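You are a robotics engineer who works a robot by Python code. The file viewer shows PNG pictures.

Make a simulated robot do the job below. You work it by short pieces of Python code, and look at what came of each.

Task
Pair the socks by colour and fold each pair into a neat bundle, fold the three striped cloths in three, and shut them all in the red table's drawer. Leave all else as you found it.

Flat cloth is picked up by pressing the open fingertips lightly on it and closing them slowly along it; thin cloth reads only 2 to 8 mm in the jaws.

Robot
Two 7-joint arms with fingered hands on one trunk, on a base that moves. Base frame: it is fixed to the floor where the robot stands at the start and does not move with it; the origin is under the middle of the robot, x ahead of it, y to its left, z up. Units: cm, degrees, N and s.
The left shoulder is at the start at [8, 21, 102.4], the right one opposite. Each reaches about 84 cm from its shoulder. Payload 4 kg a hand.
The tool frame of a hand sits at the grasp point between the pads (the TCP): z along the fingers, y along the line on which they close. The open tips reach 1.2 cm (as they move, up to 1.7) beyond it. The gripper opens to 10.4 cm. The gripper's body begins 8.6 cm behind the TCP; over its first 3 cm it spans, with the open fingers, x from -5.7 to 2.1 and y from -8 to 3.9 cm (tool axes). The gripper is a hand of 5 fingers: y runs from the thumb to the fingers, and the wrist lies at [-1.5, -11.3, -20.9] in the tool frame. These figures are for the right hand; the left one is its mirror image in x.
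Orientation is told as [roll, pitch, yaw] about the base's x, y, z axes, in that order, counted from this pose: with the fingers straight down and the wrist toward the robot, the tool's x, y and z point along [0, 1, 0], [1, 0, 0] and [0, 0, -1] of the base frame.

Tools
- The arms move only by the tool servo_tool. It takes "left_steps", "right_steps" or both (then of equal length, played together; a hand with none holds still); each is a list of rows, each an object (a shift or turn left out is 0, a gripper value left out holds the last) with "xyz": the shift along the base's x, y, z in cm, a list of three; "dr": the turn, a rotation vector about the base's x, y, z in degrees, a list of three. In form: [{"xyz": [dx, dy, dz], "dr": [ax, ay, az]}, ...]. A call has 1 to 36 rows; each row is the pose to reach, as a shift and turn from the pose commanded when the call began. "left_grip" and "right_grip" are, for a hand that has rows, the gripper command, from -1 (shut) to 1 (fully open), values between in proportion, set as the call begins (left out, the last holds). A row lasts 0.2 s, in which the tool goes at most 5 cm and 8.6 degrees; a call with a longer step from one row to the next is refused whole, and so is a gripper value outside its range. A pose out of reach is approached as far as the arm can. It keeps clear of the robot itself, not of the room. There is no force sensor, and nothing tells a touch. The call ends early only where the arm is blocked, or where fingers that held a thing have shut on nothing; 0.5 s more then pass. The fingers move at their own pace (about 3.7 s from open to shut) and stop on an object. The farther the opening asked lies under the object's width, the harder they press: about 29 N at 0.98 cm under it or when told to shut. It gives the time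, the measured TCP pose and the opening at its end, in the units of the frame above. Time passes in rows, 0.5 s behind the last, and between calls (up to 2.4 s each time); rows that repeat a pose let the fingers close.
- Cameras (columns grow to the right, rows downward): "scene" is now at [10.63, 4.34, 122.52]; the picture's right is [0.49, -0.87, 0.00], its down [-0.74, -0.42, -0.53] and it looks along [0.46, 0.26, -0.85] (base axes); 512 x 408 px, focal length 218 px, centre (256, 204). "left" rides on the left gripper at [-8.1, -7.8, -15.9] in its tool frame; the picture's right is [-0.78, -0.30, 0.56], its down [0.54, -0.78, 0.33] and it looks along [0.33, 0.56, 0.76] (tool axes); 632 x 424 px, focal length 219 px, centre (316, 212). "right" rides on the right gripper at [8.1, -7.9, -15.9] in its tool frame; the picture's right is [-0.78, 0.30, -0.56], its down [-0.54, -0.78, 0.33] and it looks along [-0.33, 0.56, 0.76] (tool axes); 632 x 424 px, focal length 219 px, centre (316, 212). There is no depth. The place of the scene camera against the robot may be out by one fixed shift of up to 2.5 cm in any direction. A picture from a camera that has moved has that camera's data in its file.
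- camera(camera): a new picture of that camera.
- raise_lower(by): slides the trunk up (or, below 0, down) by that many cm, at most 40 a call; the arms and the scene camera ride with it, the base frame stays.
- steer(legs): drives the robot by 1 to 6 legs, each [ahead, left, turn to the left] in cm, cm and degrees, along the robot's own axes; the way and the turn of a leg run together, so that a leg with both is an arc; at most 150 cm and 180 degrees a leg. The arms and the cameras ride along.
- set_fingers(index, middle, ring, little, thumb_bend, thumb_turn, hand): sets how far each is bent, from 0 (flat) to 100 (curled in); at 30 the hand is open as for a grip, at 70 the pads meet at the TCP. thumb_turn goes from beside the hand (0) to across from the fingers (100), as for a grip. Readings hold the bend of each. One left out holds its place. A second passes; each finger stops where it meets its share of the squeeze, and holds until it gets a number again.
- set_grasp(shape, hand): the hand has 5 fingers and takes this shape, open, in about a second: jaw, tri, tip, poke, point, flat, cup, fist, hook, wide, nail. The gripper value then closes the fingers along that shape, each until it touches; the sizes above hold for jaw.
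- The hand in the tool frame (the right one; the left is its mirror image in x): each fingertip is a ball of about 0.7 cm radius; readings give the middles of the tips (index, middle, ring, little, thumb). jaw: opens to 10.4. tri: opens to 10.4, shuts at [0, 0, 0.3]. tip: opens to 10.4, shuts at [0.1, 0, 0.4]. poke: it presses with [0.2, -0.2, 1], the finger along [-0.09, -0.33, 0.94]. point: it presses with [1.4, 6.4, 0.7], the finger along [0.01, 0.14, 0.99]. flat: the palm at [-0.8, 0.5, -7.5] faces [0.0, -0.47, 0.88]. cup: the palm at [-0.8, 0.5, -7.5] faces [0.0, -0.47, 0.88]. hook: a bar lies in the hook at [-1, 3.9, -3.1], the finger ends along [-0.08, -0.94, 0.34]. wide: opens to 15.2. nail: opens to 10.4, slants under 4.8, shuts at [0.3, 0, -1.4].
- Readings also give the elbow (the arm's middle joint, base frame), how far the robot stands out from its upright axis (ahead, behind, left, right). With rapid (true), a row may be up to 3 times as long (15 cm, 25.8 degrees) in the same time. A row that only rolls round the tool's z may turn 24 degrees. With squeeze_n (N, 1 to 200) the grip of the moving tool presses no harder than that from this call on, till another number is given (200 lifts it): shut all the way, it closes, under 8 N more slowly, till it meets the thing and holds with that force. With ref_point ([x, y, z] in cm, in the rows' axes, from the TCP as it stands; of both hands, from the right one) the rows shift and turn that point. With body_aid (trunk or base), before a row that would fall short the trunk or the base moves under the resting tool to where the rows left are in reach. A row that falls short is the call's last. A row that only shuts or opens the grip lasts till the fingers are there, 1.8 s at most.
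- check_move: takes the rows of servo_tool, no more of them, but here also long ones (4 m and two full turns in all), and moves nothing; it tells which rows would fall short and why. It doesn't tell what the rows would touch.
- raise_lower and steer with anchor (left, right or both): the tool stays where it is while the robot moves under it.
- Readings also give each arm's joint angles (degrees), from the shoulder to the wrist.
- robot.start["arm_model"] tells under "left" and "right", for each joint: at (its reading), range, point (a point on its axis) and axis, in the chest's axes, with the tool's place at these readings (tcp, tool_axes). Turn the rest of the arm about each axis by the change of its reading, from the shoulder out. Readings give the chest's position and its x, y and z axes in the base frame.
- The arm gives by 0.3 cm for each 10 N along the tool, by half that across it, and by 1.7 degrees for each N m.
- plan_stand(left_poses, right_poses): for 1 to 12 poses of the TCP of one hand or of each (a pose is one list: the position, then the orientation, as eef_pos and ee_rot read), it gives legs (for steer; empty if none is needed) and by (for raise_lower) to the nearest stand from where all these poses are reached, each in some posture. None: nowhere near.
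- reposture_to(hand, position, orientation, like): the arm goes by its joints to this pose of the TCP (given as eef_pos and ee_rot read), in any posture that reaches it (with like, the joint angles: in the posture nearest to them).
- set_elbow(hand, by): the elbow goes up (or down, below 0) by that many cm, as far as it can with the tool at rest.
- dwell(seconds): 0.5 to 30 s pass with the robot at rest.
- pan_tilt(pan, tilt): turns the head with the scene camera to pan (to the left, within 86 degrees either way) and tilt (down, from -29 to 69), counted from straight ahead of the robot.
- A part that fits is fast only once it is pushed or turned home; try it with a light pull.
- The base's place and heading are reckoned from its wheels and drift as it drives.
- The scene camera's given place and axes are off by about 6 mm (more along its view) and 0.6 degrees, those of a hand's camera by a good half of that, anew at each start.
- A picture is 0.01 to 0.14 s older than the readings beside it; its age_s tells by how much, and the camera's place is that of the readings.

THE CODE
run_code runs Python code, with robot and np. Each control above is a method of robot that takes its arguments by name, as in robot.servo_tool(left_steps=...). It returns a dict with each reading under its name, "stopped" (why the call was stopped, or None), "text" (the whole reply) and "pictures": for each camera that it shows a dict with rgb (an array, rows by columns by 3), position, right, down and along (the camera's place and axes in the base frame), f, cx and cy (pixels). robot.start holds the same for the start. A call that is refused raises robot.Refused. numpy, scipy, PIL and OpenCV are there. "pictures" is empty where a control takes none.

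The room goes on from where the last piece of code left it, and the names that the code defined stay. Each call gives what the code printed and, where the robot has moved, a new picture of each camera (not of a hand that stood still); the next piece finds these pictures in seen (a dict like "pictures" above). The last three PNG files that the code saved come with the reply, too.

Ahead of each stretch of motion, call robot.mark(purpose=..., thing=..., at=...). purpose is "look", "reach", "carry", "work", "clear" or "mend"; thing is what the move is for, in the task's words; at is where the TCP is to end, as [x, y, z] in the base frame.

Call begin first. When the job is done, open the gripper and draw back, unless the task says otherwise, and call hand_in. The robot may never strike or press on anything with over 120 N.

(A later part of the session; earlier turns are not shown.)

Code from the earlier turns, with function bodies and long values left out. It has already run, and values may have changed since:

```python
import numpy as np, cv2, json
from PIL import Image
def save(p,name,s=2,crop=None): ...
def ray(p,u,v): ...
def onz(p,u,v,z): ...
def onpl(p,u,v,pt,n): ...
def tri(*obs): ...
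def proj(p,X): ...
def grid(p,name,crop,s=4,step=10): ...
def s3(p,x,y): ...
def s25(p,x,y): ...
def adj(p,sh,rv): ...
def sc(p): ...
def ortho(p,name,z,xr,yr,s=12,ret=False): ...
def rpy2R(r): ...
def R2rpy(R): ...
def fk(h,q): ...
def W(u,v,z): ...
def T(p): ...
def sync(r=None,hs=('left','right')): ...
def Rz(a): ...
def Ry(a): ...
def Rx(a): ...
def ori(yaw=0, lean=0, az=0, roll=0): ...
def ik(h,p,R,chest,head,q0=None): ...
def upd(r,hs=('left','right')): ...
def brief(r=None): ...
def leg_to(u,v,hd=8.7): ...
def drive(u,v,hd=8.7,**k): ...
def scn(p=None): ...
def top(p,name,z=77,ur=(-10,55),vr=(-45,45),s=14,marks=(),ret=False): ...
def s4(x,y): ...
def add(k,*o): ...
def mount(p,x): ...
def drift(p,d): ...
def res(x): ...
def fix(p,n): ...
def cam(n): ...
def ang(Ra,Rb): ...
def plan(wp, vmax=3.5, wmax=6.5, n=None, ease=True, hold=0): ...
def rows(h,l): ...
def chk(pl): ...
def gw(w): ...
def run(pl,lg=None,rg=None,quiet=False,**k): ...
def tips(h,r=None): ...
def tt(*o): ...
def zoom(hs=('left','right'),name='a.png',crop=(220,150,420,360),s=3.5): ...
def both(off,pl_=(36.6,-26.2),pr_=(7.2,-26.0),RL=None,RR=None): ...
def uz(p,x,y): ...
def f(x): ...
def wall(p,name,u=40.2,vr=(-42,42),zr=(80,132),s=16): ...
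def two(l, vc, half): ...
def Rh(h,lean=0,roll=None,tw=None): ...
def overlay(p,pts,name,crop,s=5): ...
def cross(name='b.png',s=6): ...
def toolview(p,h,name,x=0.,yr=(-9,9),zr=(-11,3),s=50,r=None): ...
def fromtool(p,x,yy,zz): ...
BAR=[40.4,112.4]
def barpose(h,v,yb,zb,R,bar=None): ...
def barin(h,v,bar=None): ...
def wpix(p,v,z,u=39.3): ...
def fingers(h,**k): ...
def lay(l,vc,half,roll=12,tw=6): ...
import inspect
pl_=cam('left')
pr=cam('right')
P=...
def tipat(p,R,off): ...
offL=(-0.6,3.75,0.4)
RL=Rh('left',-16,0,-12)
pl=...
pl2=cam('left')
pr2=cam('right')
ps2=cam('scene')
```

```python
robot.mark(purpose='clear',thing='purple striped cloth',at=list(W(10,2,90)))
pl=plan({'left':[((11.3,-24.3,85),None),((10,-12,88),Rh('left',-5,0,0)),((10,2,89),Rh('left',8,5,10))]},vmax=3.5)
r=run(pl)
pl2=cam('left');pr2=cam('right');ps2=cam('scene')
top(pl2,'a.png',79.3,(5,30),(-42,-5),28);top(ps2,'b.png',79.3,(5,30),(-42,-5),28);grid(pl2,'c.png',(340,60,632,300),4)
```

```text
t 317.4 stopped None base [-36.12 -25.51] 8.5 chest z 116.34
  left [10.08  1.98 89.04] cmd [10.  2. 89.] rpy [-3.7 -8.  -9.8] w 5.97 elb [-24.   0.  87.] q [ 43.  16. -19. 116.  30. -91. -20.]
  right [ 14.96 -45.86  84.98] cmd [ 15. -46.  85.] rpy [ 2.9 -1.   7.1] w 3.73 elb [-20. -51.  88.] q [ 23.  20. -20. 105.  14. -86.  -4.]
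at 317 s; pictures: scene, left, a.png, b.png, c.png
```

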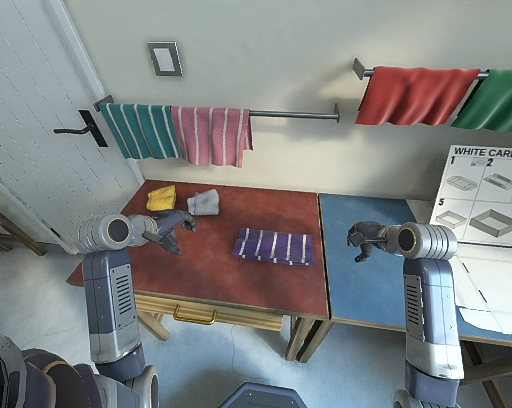

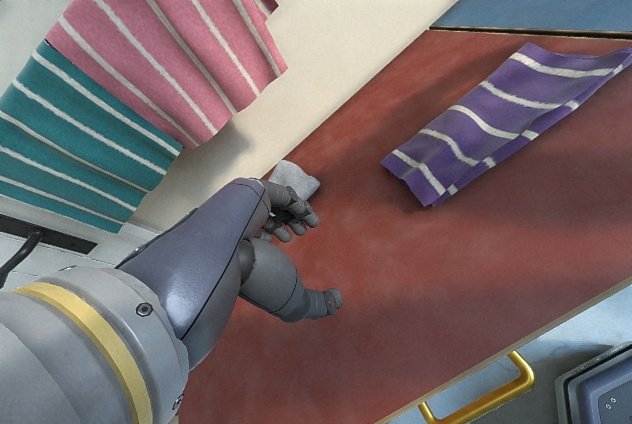

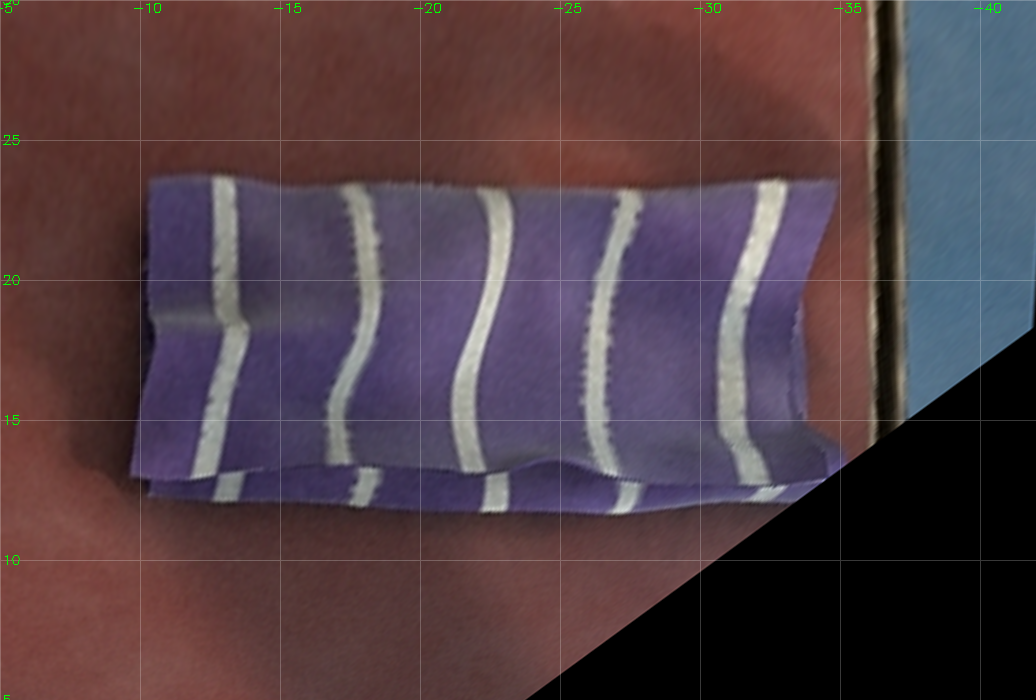

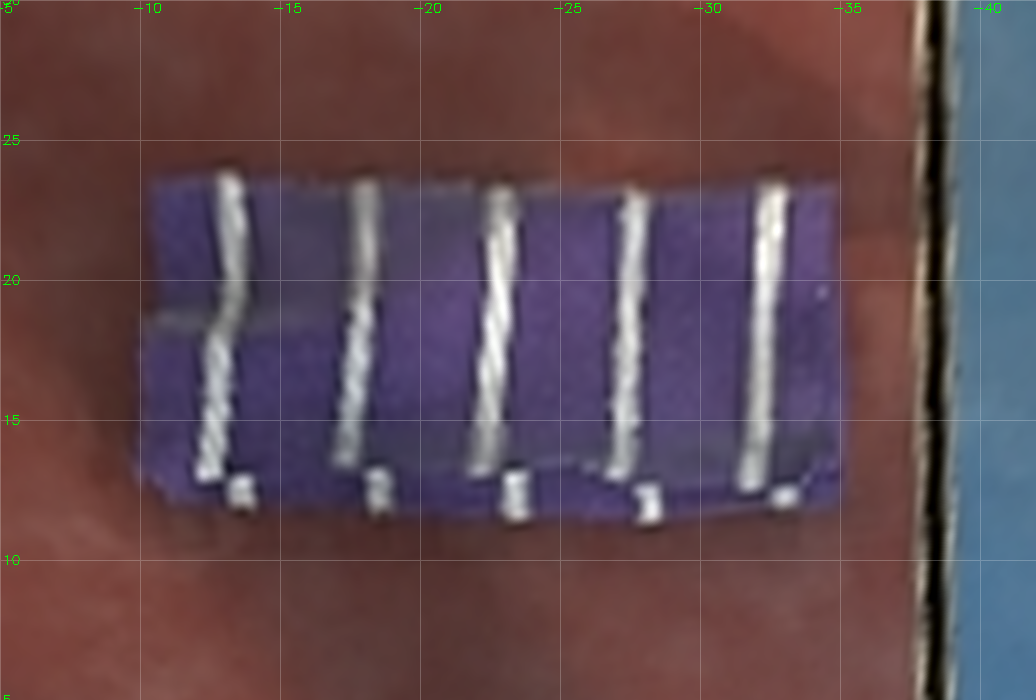

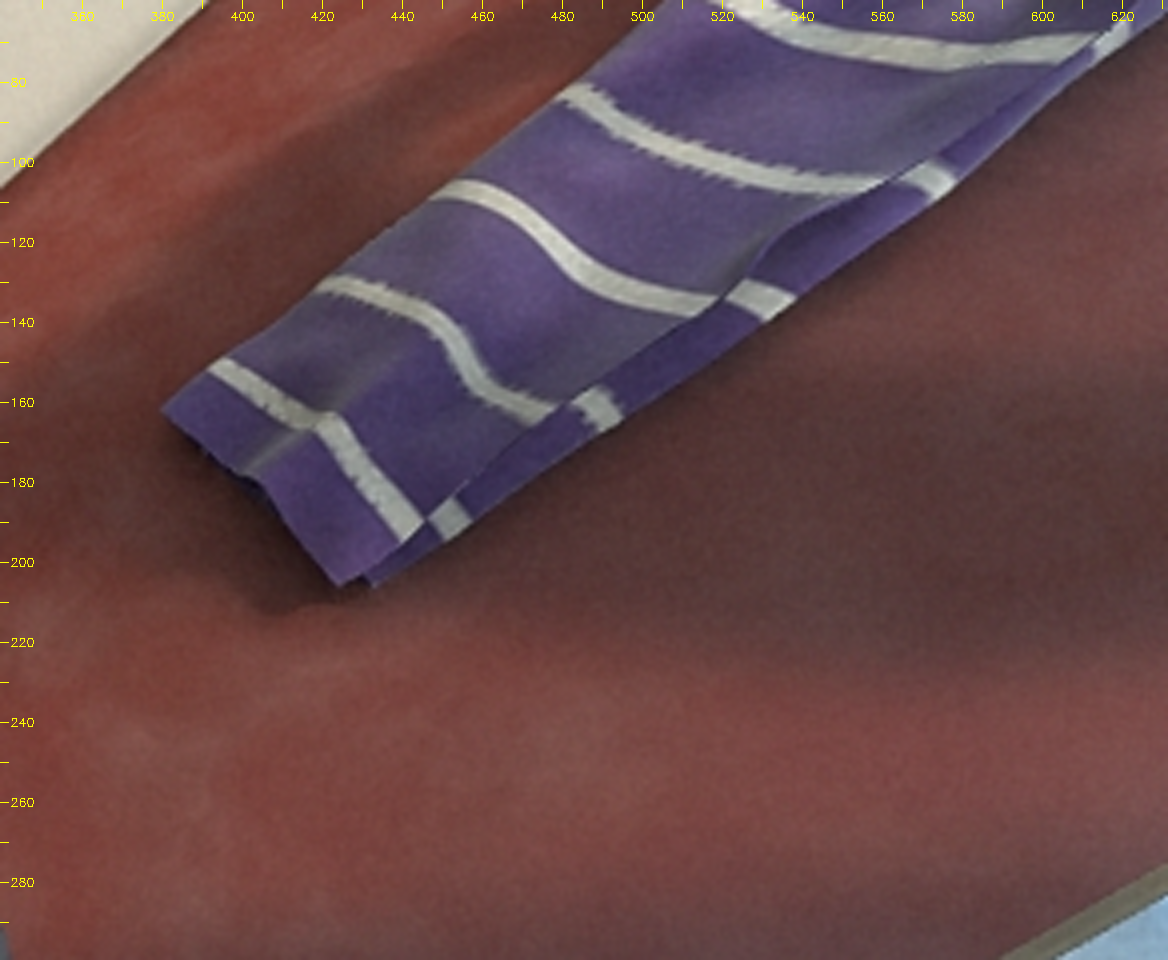

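```python
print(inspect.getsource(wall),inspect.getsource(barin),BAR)
for ub in (-36,-32):
  for cz in (116.4,122):
    chest=W(ub,0.3,cz);print('base',ub,cz)
    for p,R in [barpose('right',-8.3,1.4,-3.5,Rh('right',30,8,5)),barpose('right',-8.3,0,2.9,Rh('right',30,8,5)),((24,-8.3,104),Rh('right',15,8,5)),((11,-8.3,91),Rh('right',5,8,5)),((21,-8.3,80.5),Rh('right',-15,8,5))]:
        q,e,pts=ik('right',W(*p),R,chest,8.7);print('  ',np.round(p,1),np.round(q),round(e,2),T(pts[3]).round())
ps=cam('scene');wall(ps,'a.png',39.3,(-20,42),(85,120),18)
```

```text
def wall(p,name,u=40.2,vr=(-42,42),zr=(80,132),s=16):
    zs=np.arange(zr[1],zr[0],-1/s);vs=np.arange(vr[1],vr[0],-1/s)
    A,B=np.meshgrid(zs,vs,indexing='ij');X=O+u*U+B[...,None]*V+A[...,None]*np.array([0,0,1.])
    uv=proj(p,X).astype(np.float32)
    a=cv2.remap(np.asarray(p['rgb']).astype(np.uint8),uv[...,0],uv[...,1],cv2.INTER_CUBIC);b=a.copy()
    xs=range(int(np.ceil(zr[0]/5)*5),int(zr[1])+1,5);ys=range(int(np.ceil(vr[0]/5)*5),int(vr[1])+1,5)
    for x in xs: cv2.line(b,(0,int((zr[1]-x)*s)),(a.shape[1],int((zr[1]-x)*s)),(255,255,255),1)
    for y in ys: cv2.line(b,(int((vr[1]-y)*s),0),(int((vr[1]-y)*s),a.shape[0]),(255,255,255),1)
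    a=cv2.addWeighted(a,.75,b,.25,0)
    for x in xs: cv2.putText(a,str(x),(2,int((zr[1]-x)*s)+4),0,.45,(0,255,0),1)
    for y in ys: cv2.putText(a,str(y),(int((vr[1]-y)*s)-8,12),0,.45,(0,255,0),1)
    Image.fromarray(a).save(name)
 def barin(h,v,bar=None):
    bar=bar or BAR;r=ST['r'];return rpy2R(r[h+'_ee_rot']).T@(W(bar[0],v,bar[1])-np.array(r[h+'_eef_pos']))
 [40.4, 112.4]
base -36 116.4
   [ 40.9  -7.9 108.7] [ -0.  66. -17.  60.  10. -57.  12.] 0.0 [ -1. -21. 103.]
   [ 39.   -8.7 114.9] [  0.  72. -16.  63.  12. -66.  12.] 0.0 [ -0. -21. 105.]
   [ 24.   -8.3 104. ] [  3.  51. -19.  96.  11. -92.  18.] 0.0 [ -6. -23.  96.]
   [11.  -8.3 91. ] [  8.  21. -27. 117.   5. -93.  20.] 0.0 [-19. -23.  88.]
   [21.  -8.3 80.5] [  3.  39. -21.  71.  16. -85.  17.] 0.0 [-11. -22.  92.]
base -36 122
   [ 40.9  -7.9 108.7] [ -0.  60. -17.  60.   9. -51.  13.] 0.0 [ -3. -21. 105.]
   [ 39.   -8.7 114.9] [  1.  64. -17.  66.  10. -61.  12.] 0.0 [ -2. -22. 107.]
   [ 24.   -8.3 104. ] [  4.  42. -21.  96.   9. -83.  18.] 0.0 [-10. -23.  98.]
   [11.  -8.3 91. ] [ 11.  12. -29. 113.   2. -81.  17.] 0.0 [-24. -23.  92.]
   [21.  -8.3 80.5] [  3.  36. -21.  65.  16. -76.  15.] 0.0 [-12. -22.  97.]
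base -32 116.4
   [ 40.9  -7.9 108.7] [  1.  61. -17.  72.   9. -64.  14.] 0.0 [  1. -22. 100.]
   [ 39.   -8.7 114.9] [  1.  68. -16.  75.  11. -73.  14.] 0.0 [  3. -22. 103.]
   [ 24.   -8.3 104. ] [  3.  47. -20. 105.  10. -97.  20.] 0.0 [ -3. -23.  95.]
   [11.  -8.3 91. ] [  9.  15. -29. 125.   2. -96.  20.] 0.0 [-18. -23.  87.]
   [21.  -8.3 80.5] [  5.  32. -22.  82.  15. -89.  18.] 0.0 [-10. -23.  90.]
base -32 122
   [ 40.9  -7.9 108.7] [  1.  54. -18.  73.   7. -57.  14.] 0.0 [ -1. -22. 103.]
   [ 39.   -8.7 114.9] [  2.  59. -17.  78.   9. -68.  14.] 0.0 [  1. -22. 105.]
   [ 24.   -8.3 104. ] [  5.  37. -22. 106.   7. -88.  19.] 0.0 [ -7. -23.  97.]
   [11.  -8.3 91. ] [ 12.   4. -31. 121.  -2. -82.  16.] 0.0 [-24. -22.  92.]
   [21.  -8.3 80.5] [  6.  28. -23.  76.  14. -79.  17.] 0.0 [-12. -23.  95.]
at 317 s; pictures: a.png
```

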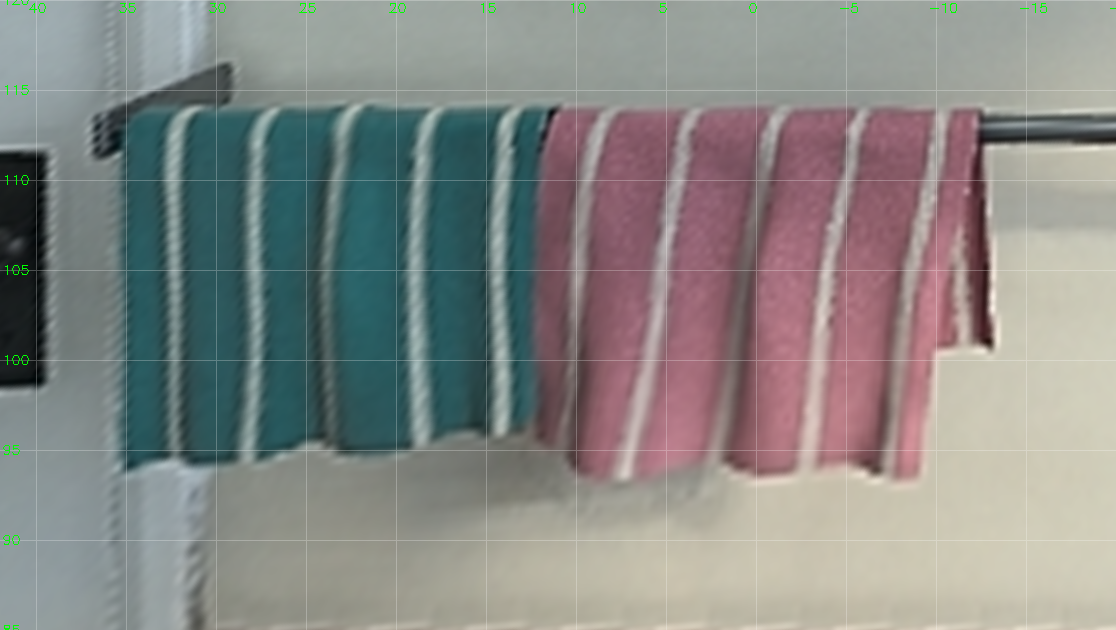

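```python
robot.mark(purpose='reach',thing='pink striped cloth',at=list(W(40.4,-8.3,112.4)))
r=drive(-36,0.0);brief(r)
ps=cam('scene');wall(ps,'a.png',39.4,(-20,42),(85,120),18);top(ps,'b.png',77.7,(-8,50),(-45,45),12)
```

```text
t 319.7 stopped None base [-35.62   0.29] 9.0 chest z 116.34
  left [ 9.97 28.08 88.99] cmd [ 9.97 28.08 88.99] rpy [-3.8 -8.  -9.6] w 5.97 elb [-24.  26.  87.] q [ 43.  16. -19. 116.  30. -91. -20.]
  right [ 15.16 -19.72  85.02] cmd [ 15.16 -19.72  85.02] rpy [ 2.9 -1.   7.4] w 3.73 elb [-20. -25.  88.] q [ 23.  20. -20. 105.  14. -86.  -4.]
at 320 s; pictures: scene, right, left, a.png, b.png
```

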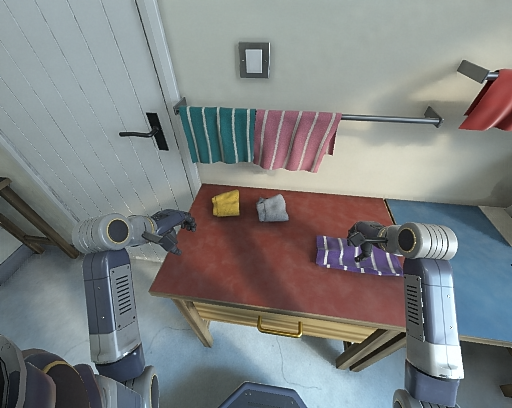

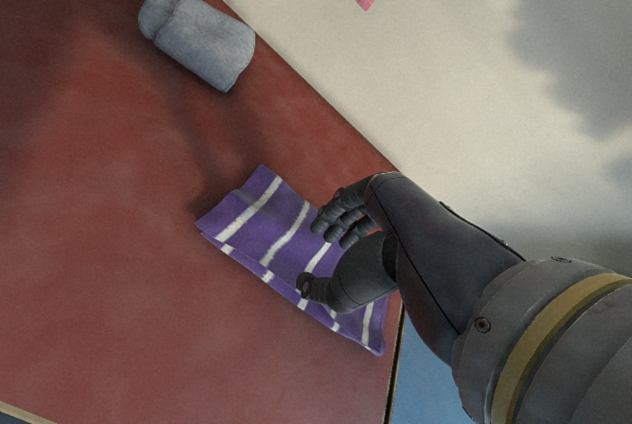

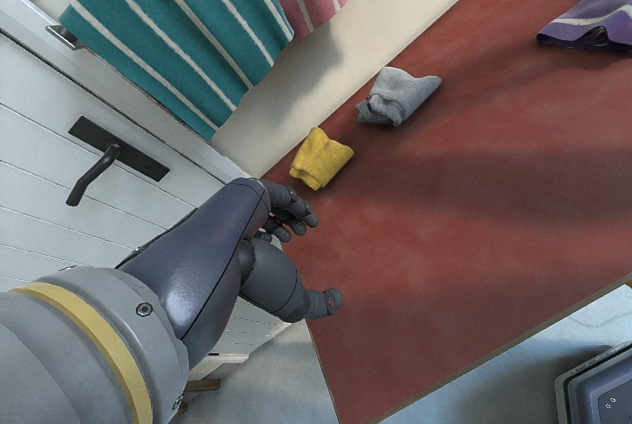

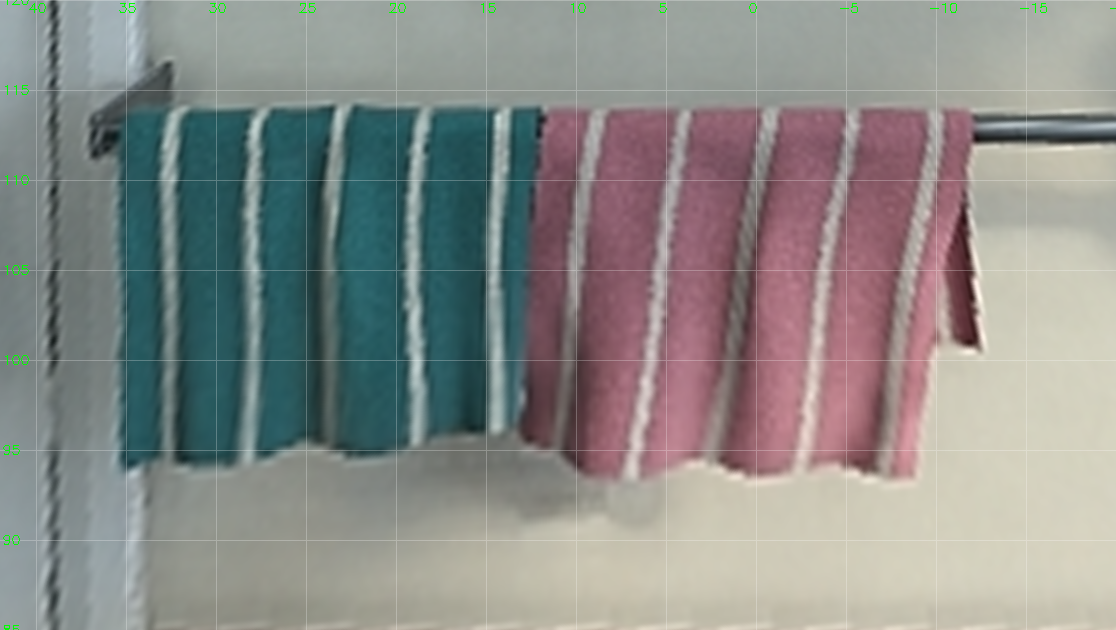

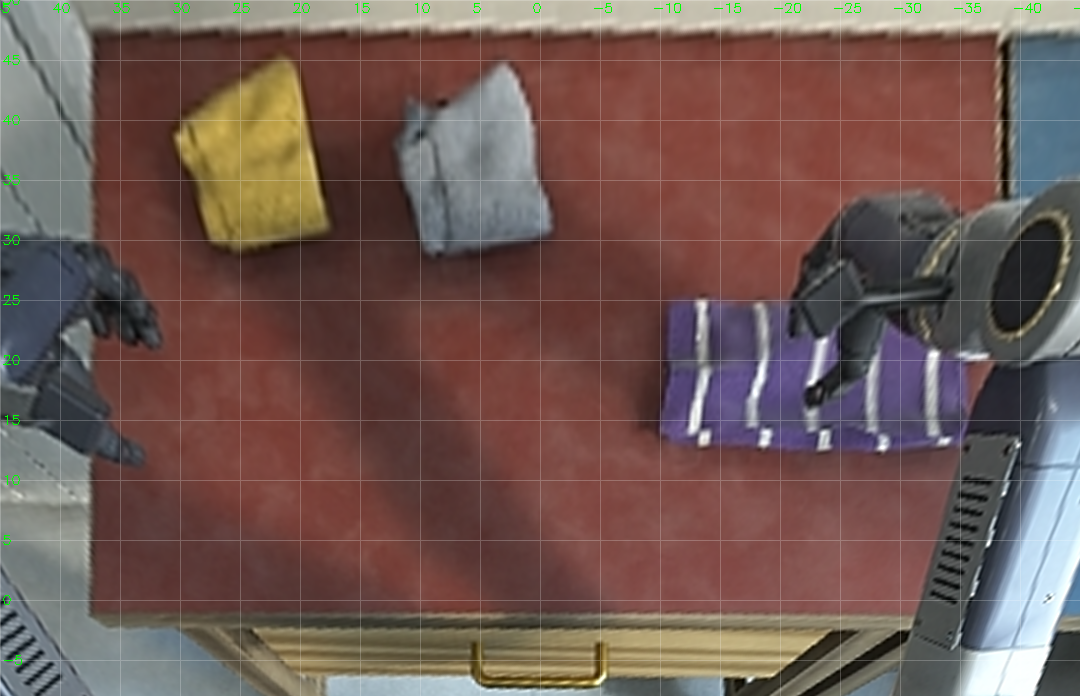

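```python
RB={h:Rh(h,30,7,6) for h in ('left','right')};VP={'left':8.1,'right':-9.1}
def bp(h,yb,zb): return barpose(h,VP[h],yb,zb,RB[h])
pl=plan({'left':[((15,19,101),Rh('left',20,7,8)),((27,9.5,112.5),RB['left']),bp('left',1.5,3.2)],
         'right':[((18,-14.5,100),Rh('right',18,6,6)),((27,-10,112.5),RB['right']),bp('right',1.5,3.2)]},vmax=4.2)
r=run(pl,1,1)
pl_=cam('left');pr=cam('right');ps=cam('scene')
save(pl_,'a.png',2);save(pr,'b.png',2)
```

```text
t 322.8 stopped None base [-35.61   0.3 ] 9.0 chest z 116.36
  left [ 37.55   8.55 114.43] cmd [ 37.56   8.64 114.43] rpy [ -3.6 -29.6  -6.8] w 9.74 elb [ -0.  24. 105.] q [  4.  72. -24.  69.  15. -69.  17.]
  right [ 37.54  -9.67 114.44] cmd [ 37.56  -9.64 114.43] rpy [  3.6 -29.7   7. ] w 9.83 elb [ -0. -23. 104.] q [  3.  70. -18.  70.  13. -70.  12.]
at 325 s; pictures: scene, right, left, a.png, b.png
```

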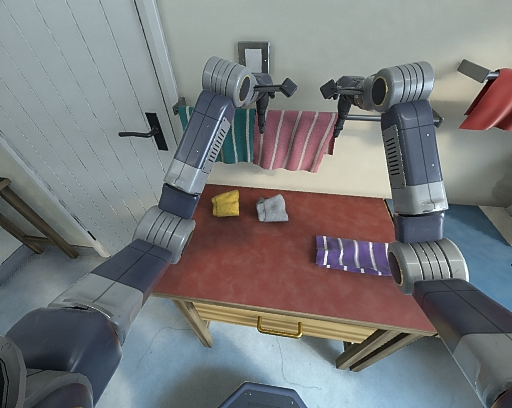

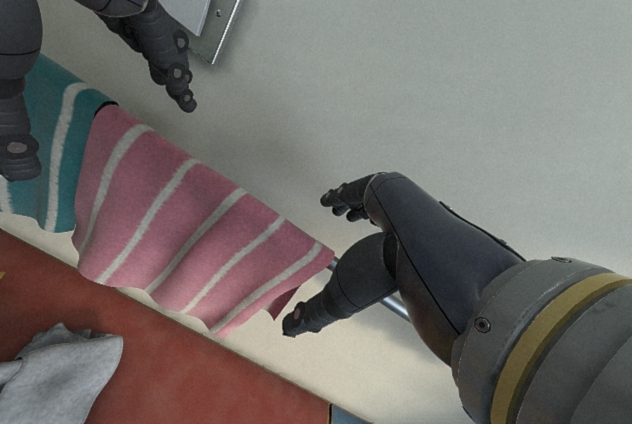

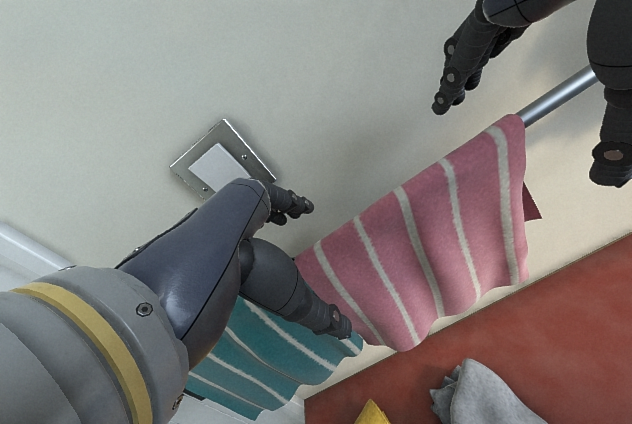

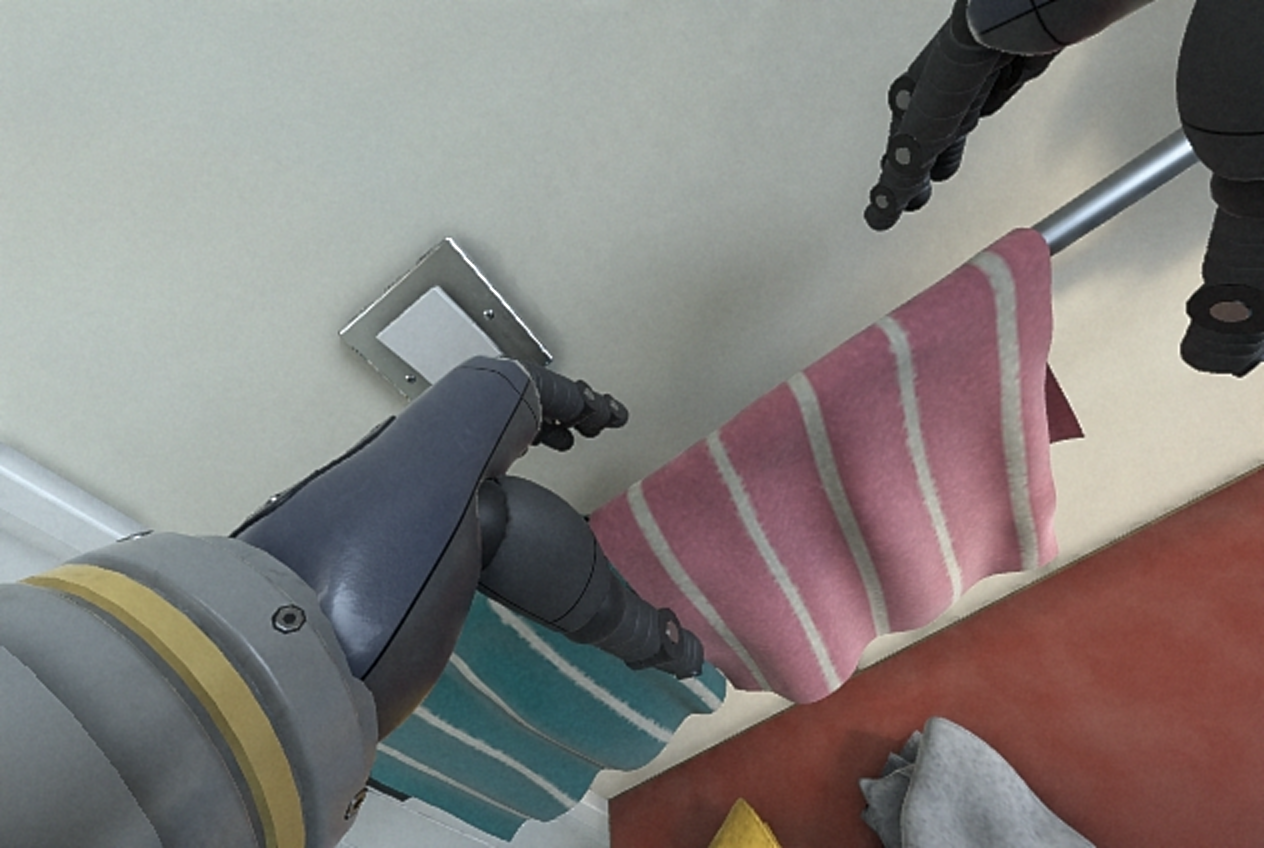

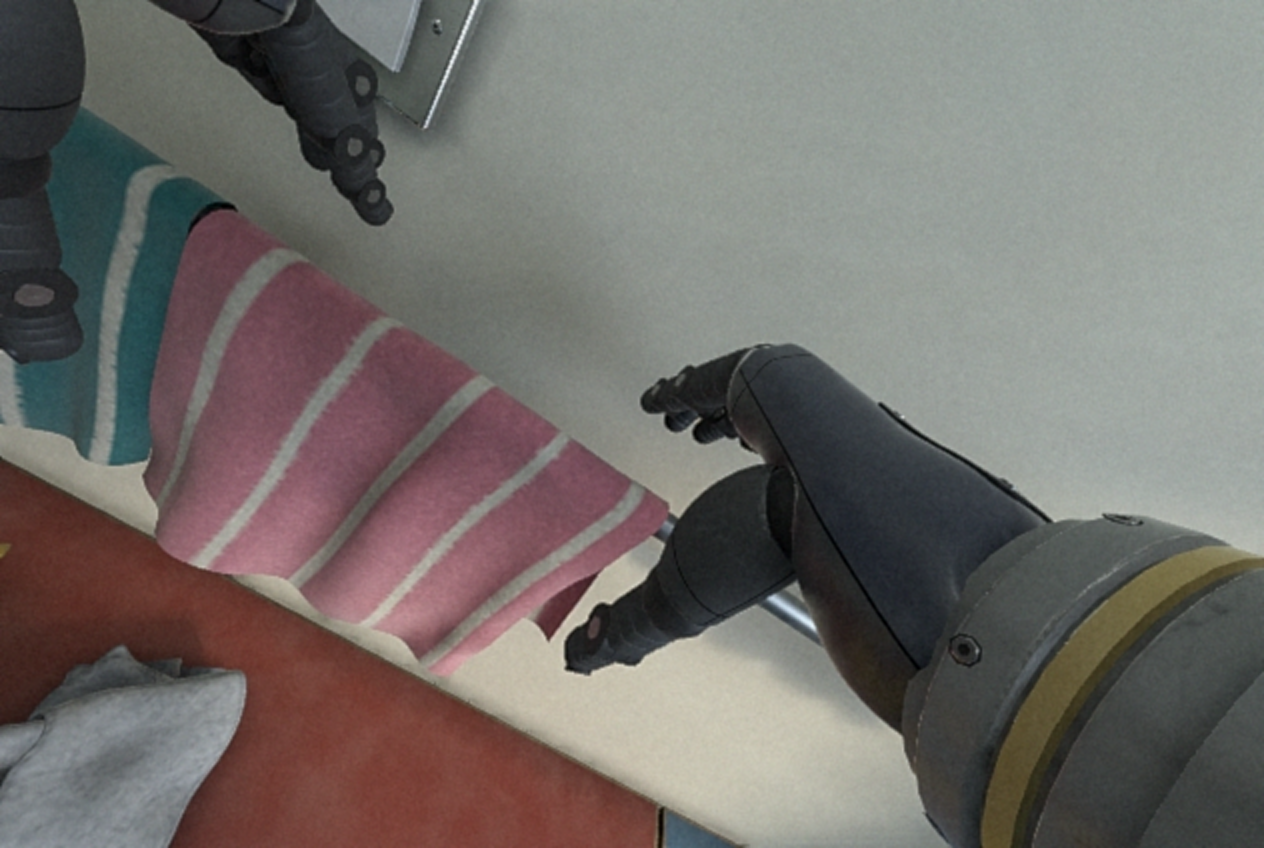

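```python
def t2(a,b): return tt((pl_,a[0]/2-.25,a[1]/2-.25),(pr,b[0]/2-.25,b[1]/2-.25))
for k,a,b in [('s1 top',(634,485),(296,254)),('s2 top',(712,434),(393,322)),('s3 top',(796,374),(485,380)),('s4 top',(883,318),(564,437)),('s5 top',(979,254),(638,486)),
 ('s2 bot',(836,688),(200,564)),('s3 bot',(882,633),(294,584)),('s4 bot',(956,600),(366,626)),('s5 bot',(1030,568),(426,665)),('R corner',(1058,553),(445,678)),('back R',(1084,436),(549,641))]:
    x,e=t2(a,b);print(k,x.round(2),e)
# overlay the bar's outline
def baroverlay(p,name):
    a=cv2.resize(np.asarray(p['rgb']).astype(np.uint8),None,fx=2,fy=2,interpolation=cv2.INTER_CUBIC)
    c=T(p['position']);d=np.array([BAR[0]-c[0],BAR[1]-c[2]]);d/=np.linalg.norm(d);n=np.array([-d[1],d[0]])
    for s in(-1,1):
        for v in np.arange(-22,38,1.0):
            q=proj(p,W(BAR[0]+s*.8*n[0],v,BAR[1]+s*.8*n[1]))
            cv2.circle(a,(int(q[0]*2+.5),int(q[1]*2+.5)),2,(255,255,0),-1)
    Image.fromarray(a).save(name)
baroverlay(pl_,'a.png');baroverlay(pr,'b.png')
```

```text
s1 top [ 41.     8.73 113.46] [0.04, 0.04]
s2 top [ 41.06   3.91 113.35] [0.02, 0.02]
s3 top [ 40.85  -0.99 113.66] [0.03, 0.03]
s4 top [ 41.13  -5.66 113.36] [0.01, 0.01]
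s5 top [ 40.86 -10.2  113.55] [0.04, 0.04]
s2 bot [38.51  6.96 94.07] [0.07, 0.07]
s3 bot [40.48  2.57 93.4 ] [0.0, 0.0]
s4 bot [40.73 -2.62 92.53] [0.06, 0.06]
s5 bot [40.65 -7.51 92.01] [0.05, 0.05]
R corner [39.98 -8.97 93.05] [0.03, 0.03]
back R [ 41.54 -13.14  99.2 ] [0.07, 0.07]
at 325 s; pictures: a.png, b.png
```

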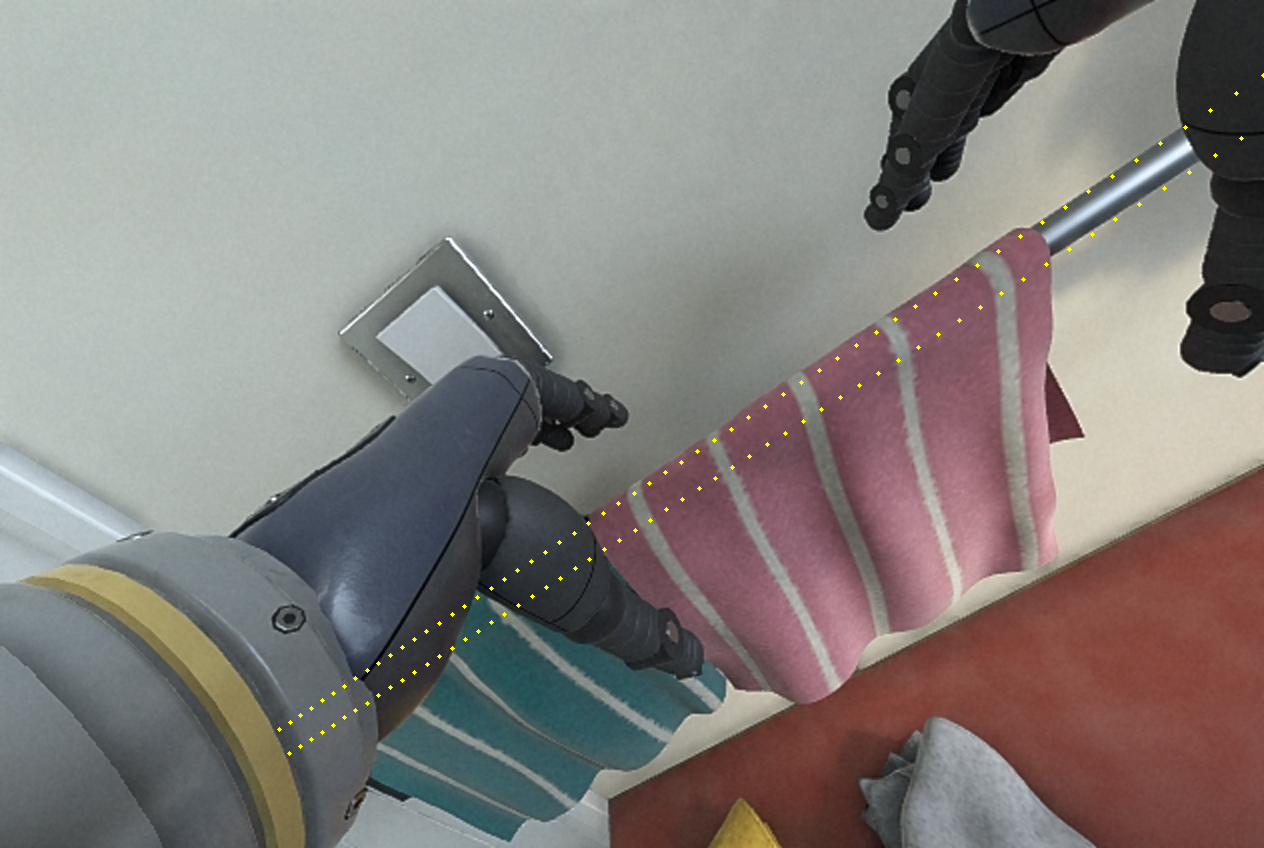

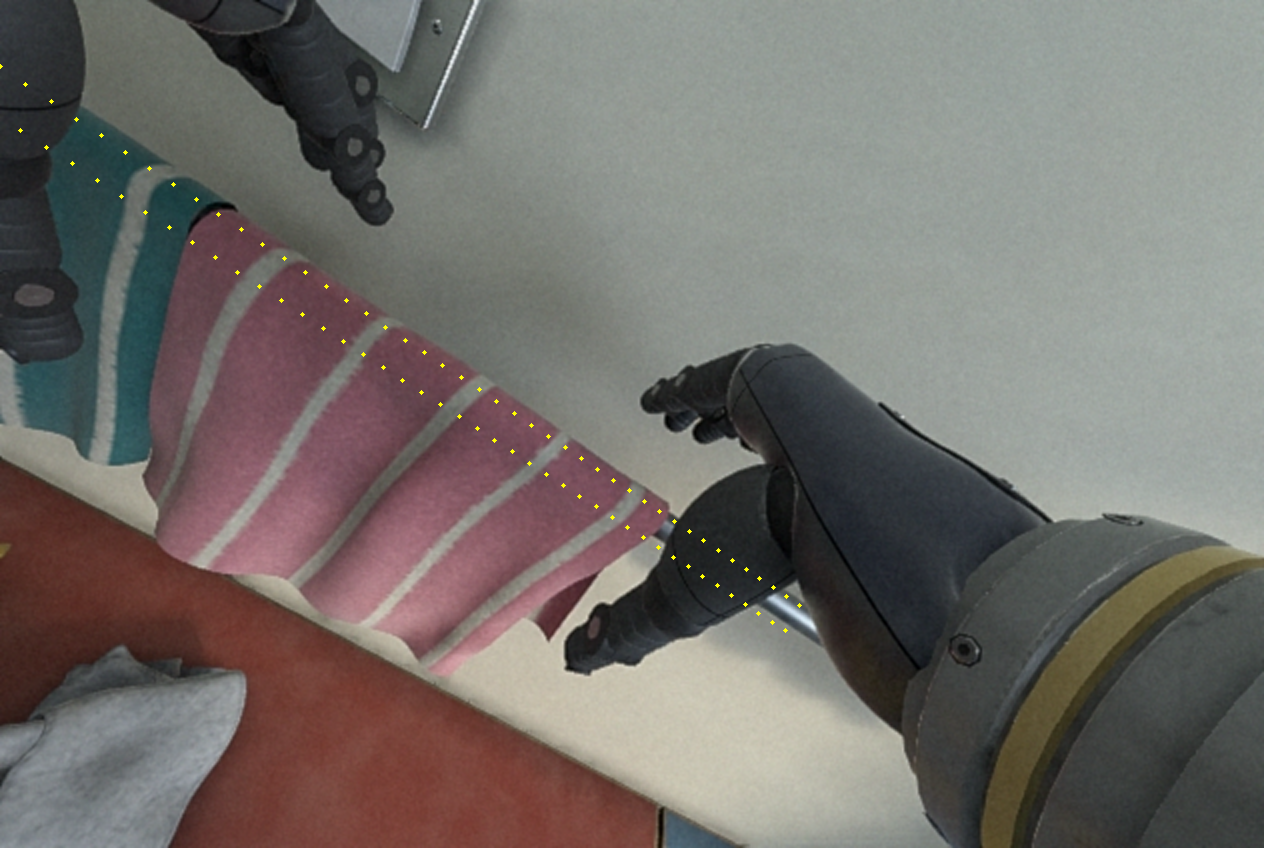

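```python
BAR=[40.5,112.45];VP={'left':8.0,'right':-9.2}
fingers('left',little=18)
robot.mark(purpose='work',thing='pink striped cloth',at=list(W(40.4,-9.2,112.4)))
pl=plan({'left':[bp('left',1.4,-1.2),bp('left',1.7,-2.8),bp('left',2.8,-3.4)],'right':[bp('right',1.6,-0.8),bp('right',2.2,-2.2),bp('right',3.25,-2.75)]},vmax=1.3)
r=run(pl);print(r['left_bend'],r['right_bend'],barin('left',8).round(2),barin('right',-9.2).round(2))
p1=cam('scene');wall(p1,'a.png',39.6,(-20,25),(88,118),22)
pl=plan({'left':[bp('left',3.3,-2.7),bp('left',3.85,-1.8),bp('left',4.35,-0.6),bp('left',4.45,0)],'right':[bp('right',3.6,-2.2),bp('right',4.0,-1.45),bp('right',4.35,-0.6),bp('right',4.45,0)]},vmax=0.55)
r=run(pl);print(r['left_bend'],r['right_bend'],barin('left',8).round(2),barin('right',-9.2).round(2))
p2=cam('scene');wall(p2,'b.png',39.6,(-20,25),(88,118),22)
```

```text
left [32.0, 30.0, 30.0, 20.0, 34.0, 97.0] [[-0.68, 5.63, 0.37], [1.18, 5.92, 0.41], [2.76, 5.93, -0.01], [4.63, 6.4, -2.25], [0.03, -5.98, 0.12]] None
t 330.6 stopped None base [-35.6   0.3] 9.0 chest z 116.38
  left [ 39.81   7.84 108.44] cmd [ 39.74   7.88 108.11] rpy [ -3.6 -29.8  -6.7] w 10.43 elb [ -1.  23. 102.] q [  3.  66. -24.  64.  12. -59.  17.]
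  right [ 39.13  -9.32 108.64] cmd [ 39.04  -9.21 108.45] rpy [  3.7 -29.9   6.9] w 9.83 elb [ -2. -23. 101.] q [  3.  63. -18.  68.  11. -62.  12.]
[29.0, 30.0, 30.0, 20.0, 34.0, 97.0] [28.0, 30.0, 30.0, 30.0, 34.0, 97.0] [ 0.04  2.57 -3.16] [ 0.12  3.09 -2.62]
t 334.3 stopped None base [-35.62   0.3 ] 9.0 chest z 116.3
  left [ 36.78   8.44 110.47] cmd [ 36.67   8.47 110.24] rpy [ -3.6 -30.   -6.7] w 10.63 elb [ -2.  25. 102.] q [  5.  65. -26.  74.  13. -66.  18.]
  right [ 36.94  -9.78 110.44] cmd [ 36.67  -9.67 110.24] rpy [  3.7 -30.1   6.7] w 9.54 elb [ -2. -23. 101.] q [  4.  63. -18.  75.  11. -67.  12.]
[28.0, 30.0, 30.0, 20.0, 34.0, 97.0] [32.0, 30.0, 30.0, 30.0, 34.0, 97.0] [0.   4.23 0.16] [0.15 4.13 0.08]
at 335 s; pictures: scene, right, left, a.png, b.png
```

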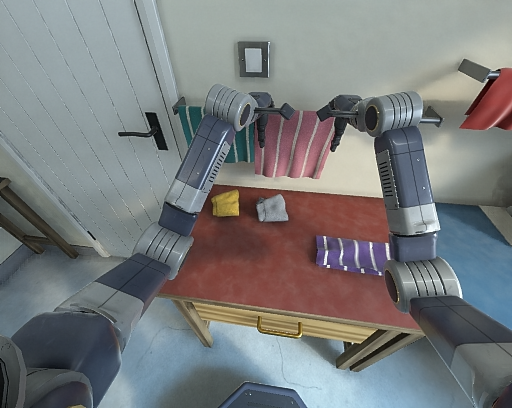

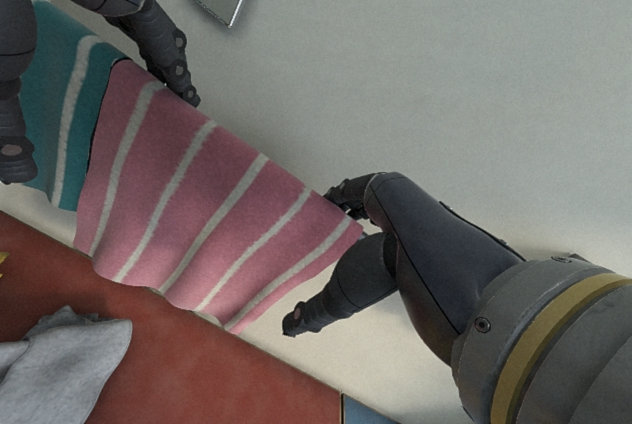

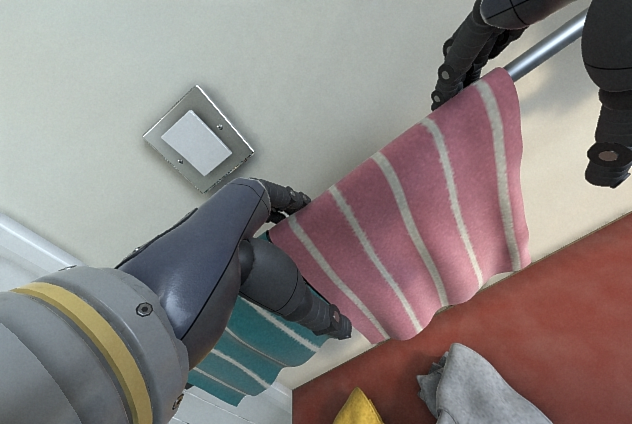

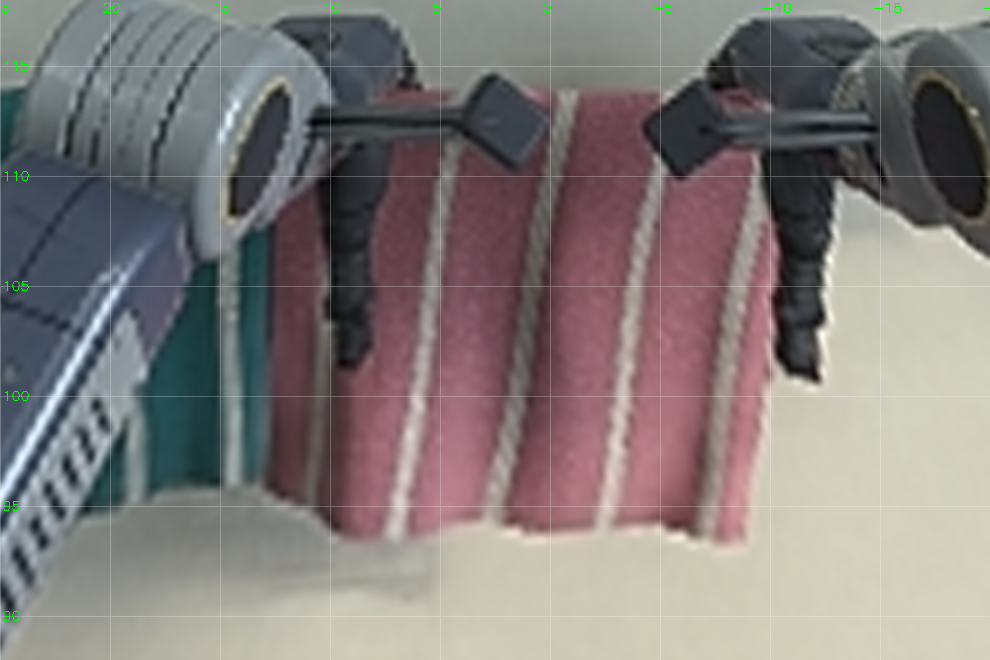

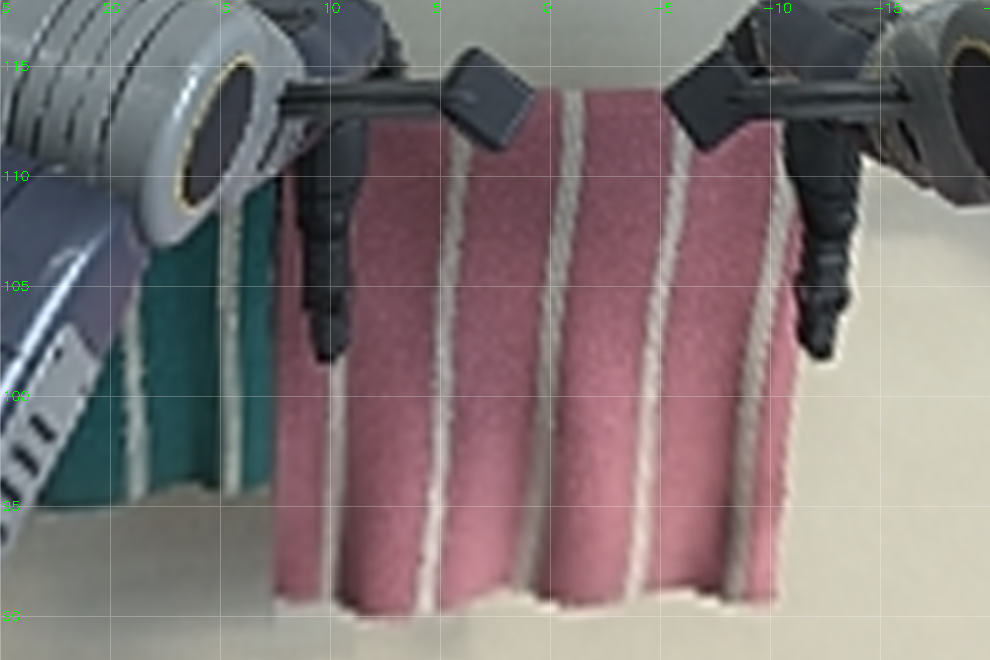

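```python
for h in ('left','right'): fingers(h,index=72,middle=72,ring=72)
pl=plan({h:[bp(h,2.3,0.25),bp(h,0.1,0.3)] for h in ('left','right')},n=16)
r=run(pl);print(r['left_bend'],r['right_bend'],barin('left',8).round(2),barin('right',-9.2).round(2));print(r['left_fingertips'],r['right_fingertips'])
p2=cam('scene');wall(p2,'b.png',39.6,(-20,25),(88,118),22);zoom(name='a.png',crop=(220,150,420,360),s=3.5)
```

```text
left [34.0, 38.0, 40.0, 20.0, 34.0, 97.0] [[-0.79, 5.13, 0.5], [1.31, 4.79, 0.5], [3.48, 4.53, 0.24], [4.72, 6.37, -2.45], [-0.05, -5.86, 0.18]] None
right [36.0, 40.0, 42.0, 30.0, 34.0, 97.0] [[0.77, 5.09, 0.4], [-1.31, 4.49, 0.67], [-3.2, 4.29, 0.24], [-4.39, 5.72, -1.93], [-0.06, -5.99, 0.16]] None
t 344.1 stopped None base [-35.61   0.3 ] 9.0 chest z 116.3
  left [ 40.92   8.07 112.31] cmd [ 40.27   8.05 112.66] rpy [ -3.5 -29.5  -6.7] w 5.68 elb [ -0.  23. 106.] q [  2.  72. -24.  61.  15. -62.  16.]
  right [ 40.85  -9.33 112.07] cmd [ 40.27  -9.25 112.66] rpy [  3.6 -29.3   6.9] w 5.74 elb [ -0. -22. 104.] q [  2.  70. -17.  63.  13. -64.  11.]
[66.0, 68.0, 69.0, 19.0, 34.0, 97.0] [65.0, 69.0, 56.0, 30.0, 34.0, 98.0] [-0.14 -0.29 -0.32] [ 0.2  -0.1  -0.48]
[[-0.77, 1.2, 0.39], [1.19, 0.97, 0.39], [3.37, 0.98, -0.15], [4.67, 6.44, -2.44], [0.08, -5.99, 0.07]] [[0.71, 1.21, 0.52], [-1.28, 0.88, 0.44], [-3.27, 2.31, 0.09], [-4.58, 5.75, -1.93], [-0.06, -5.99, 0.16]]
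at 345 s; pictures: scene, right, left, b.png, a.png
```

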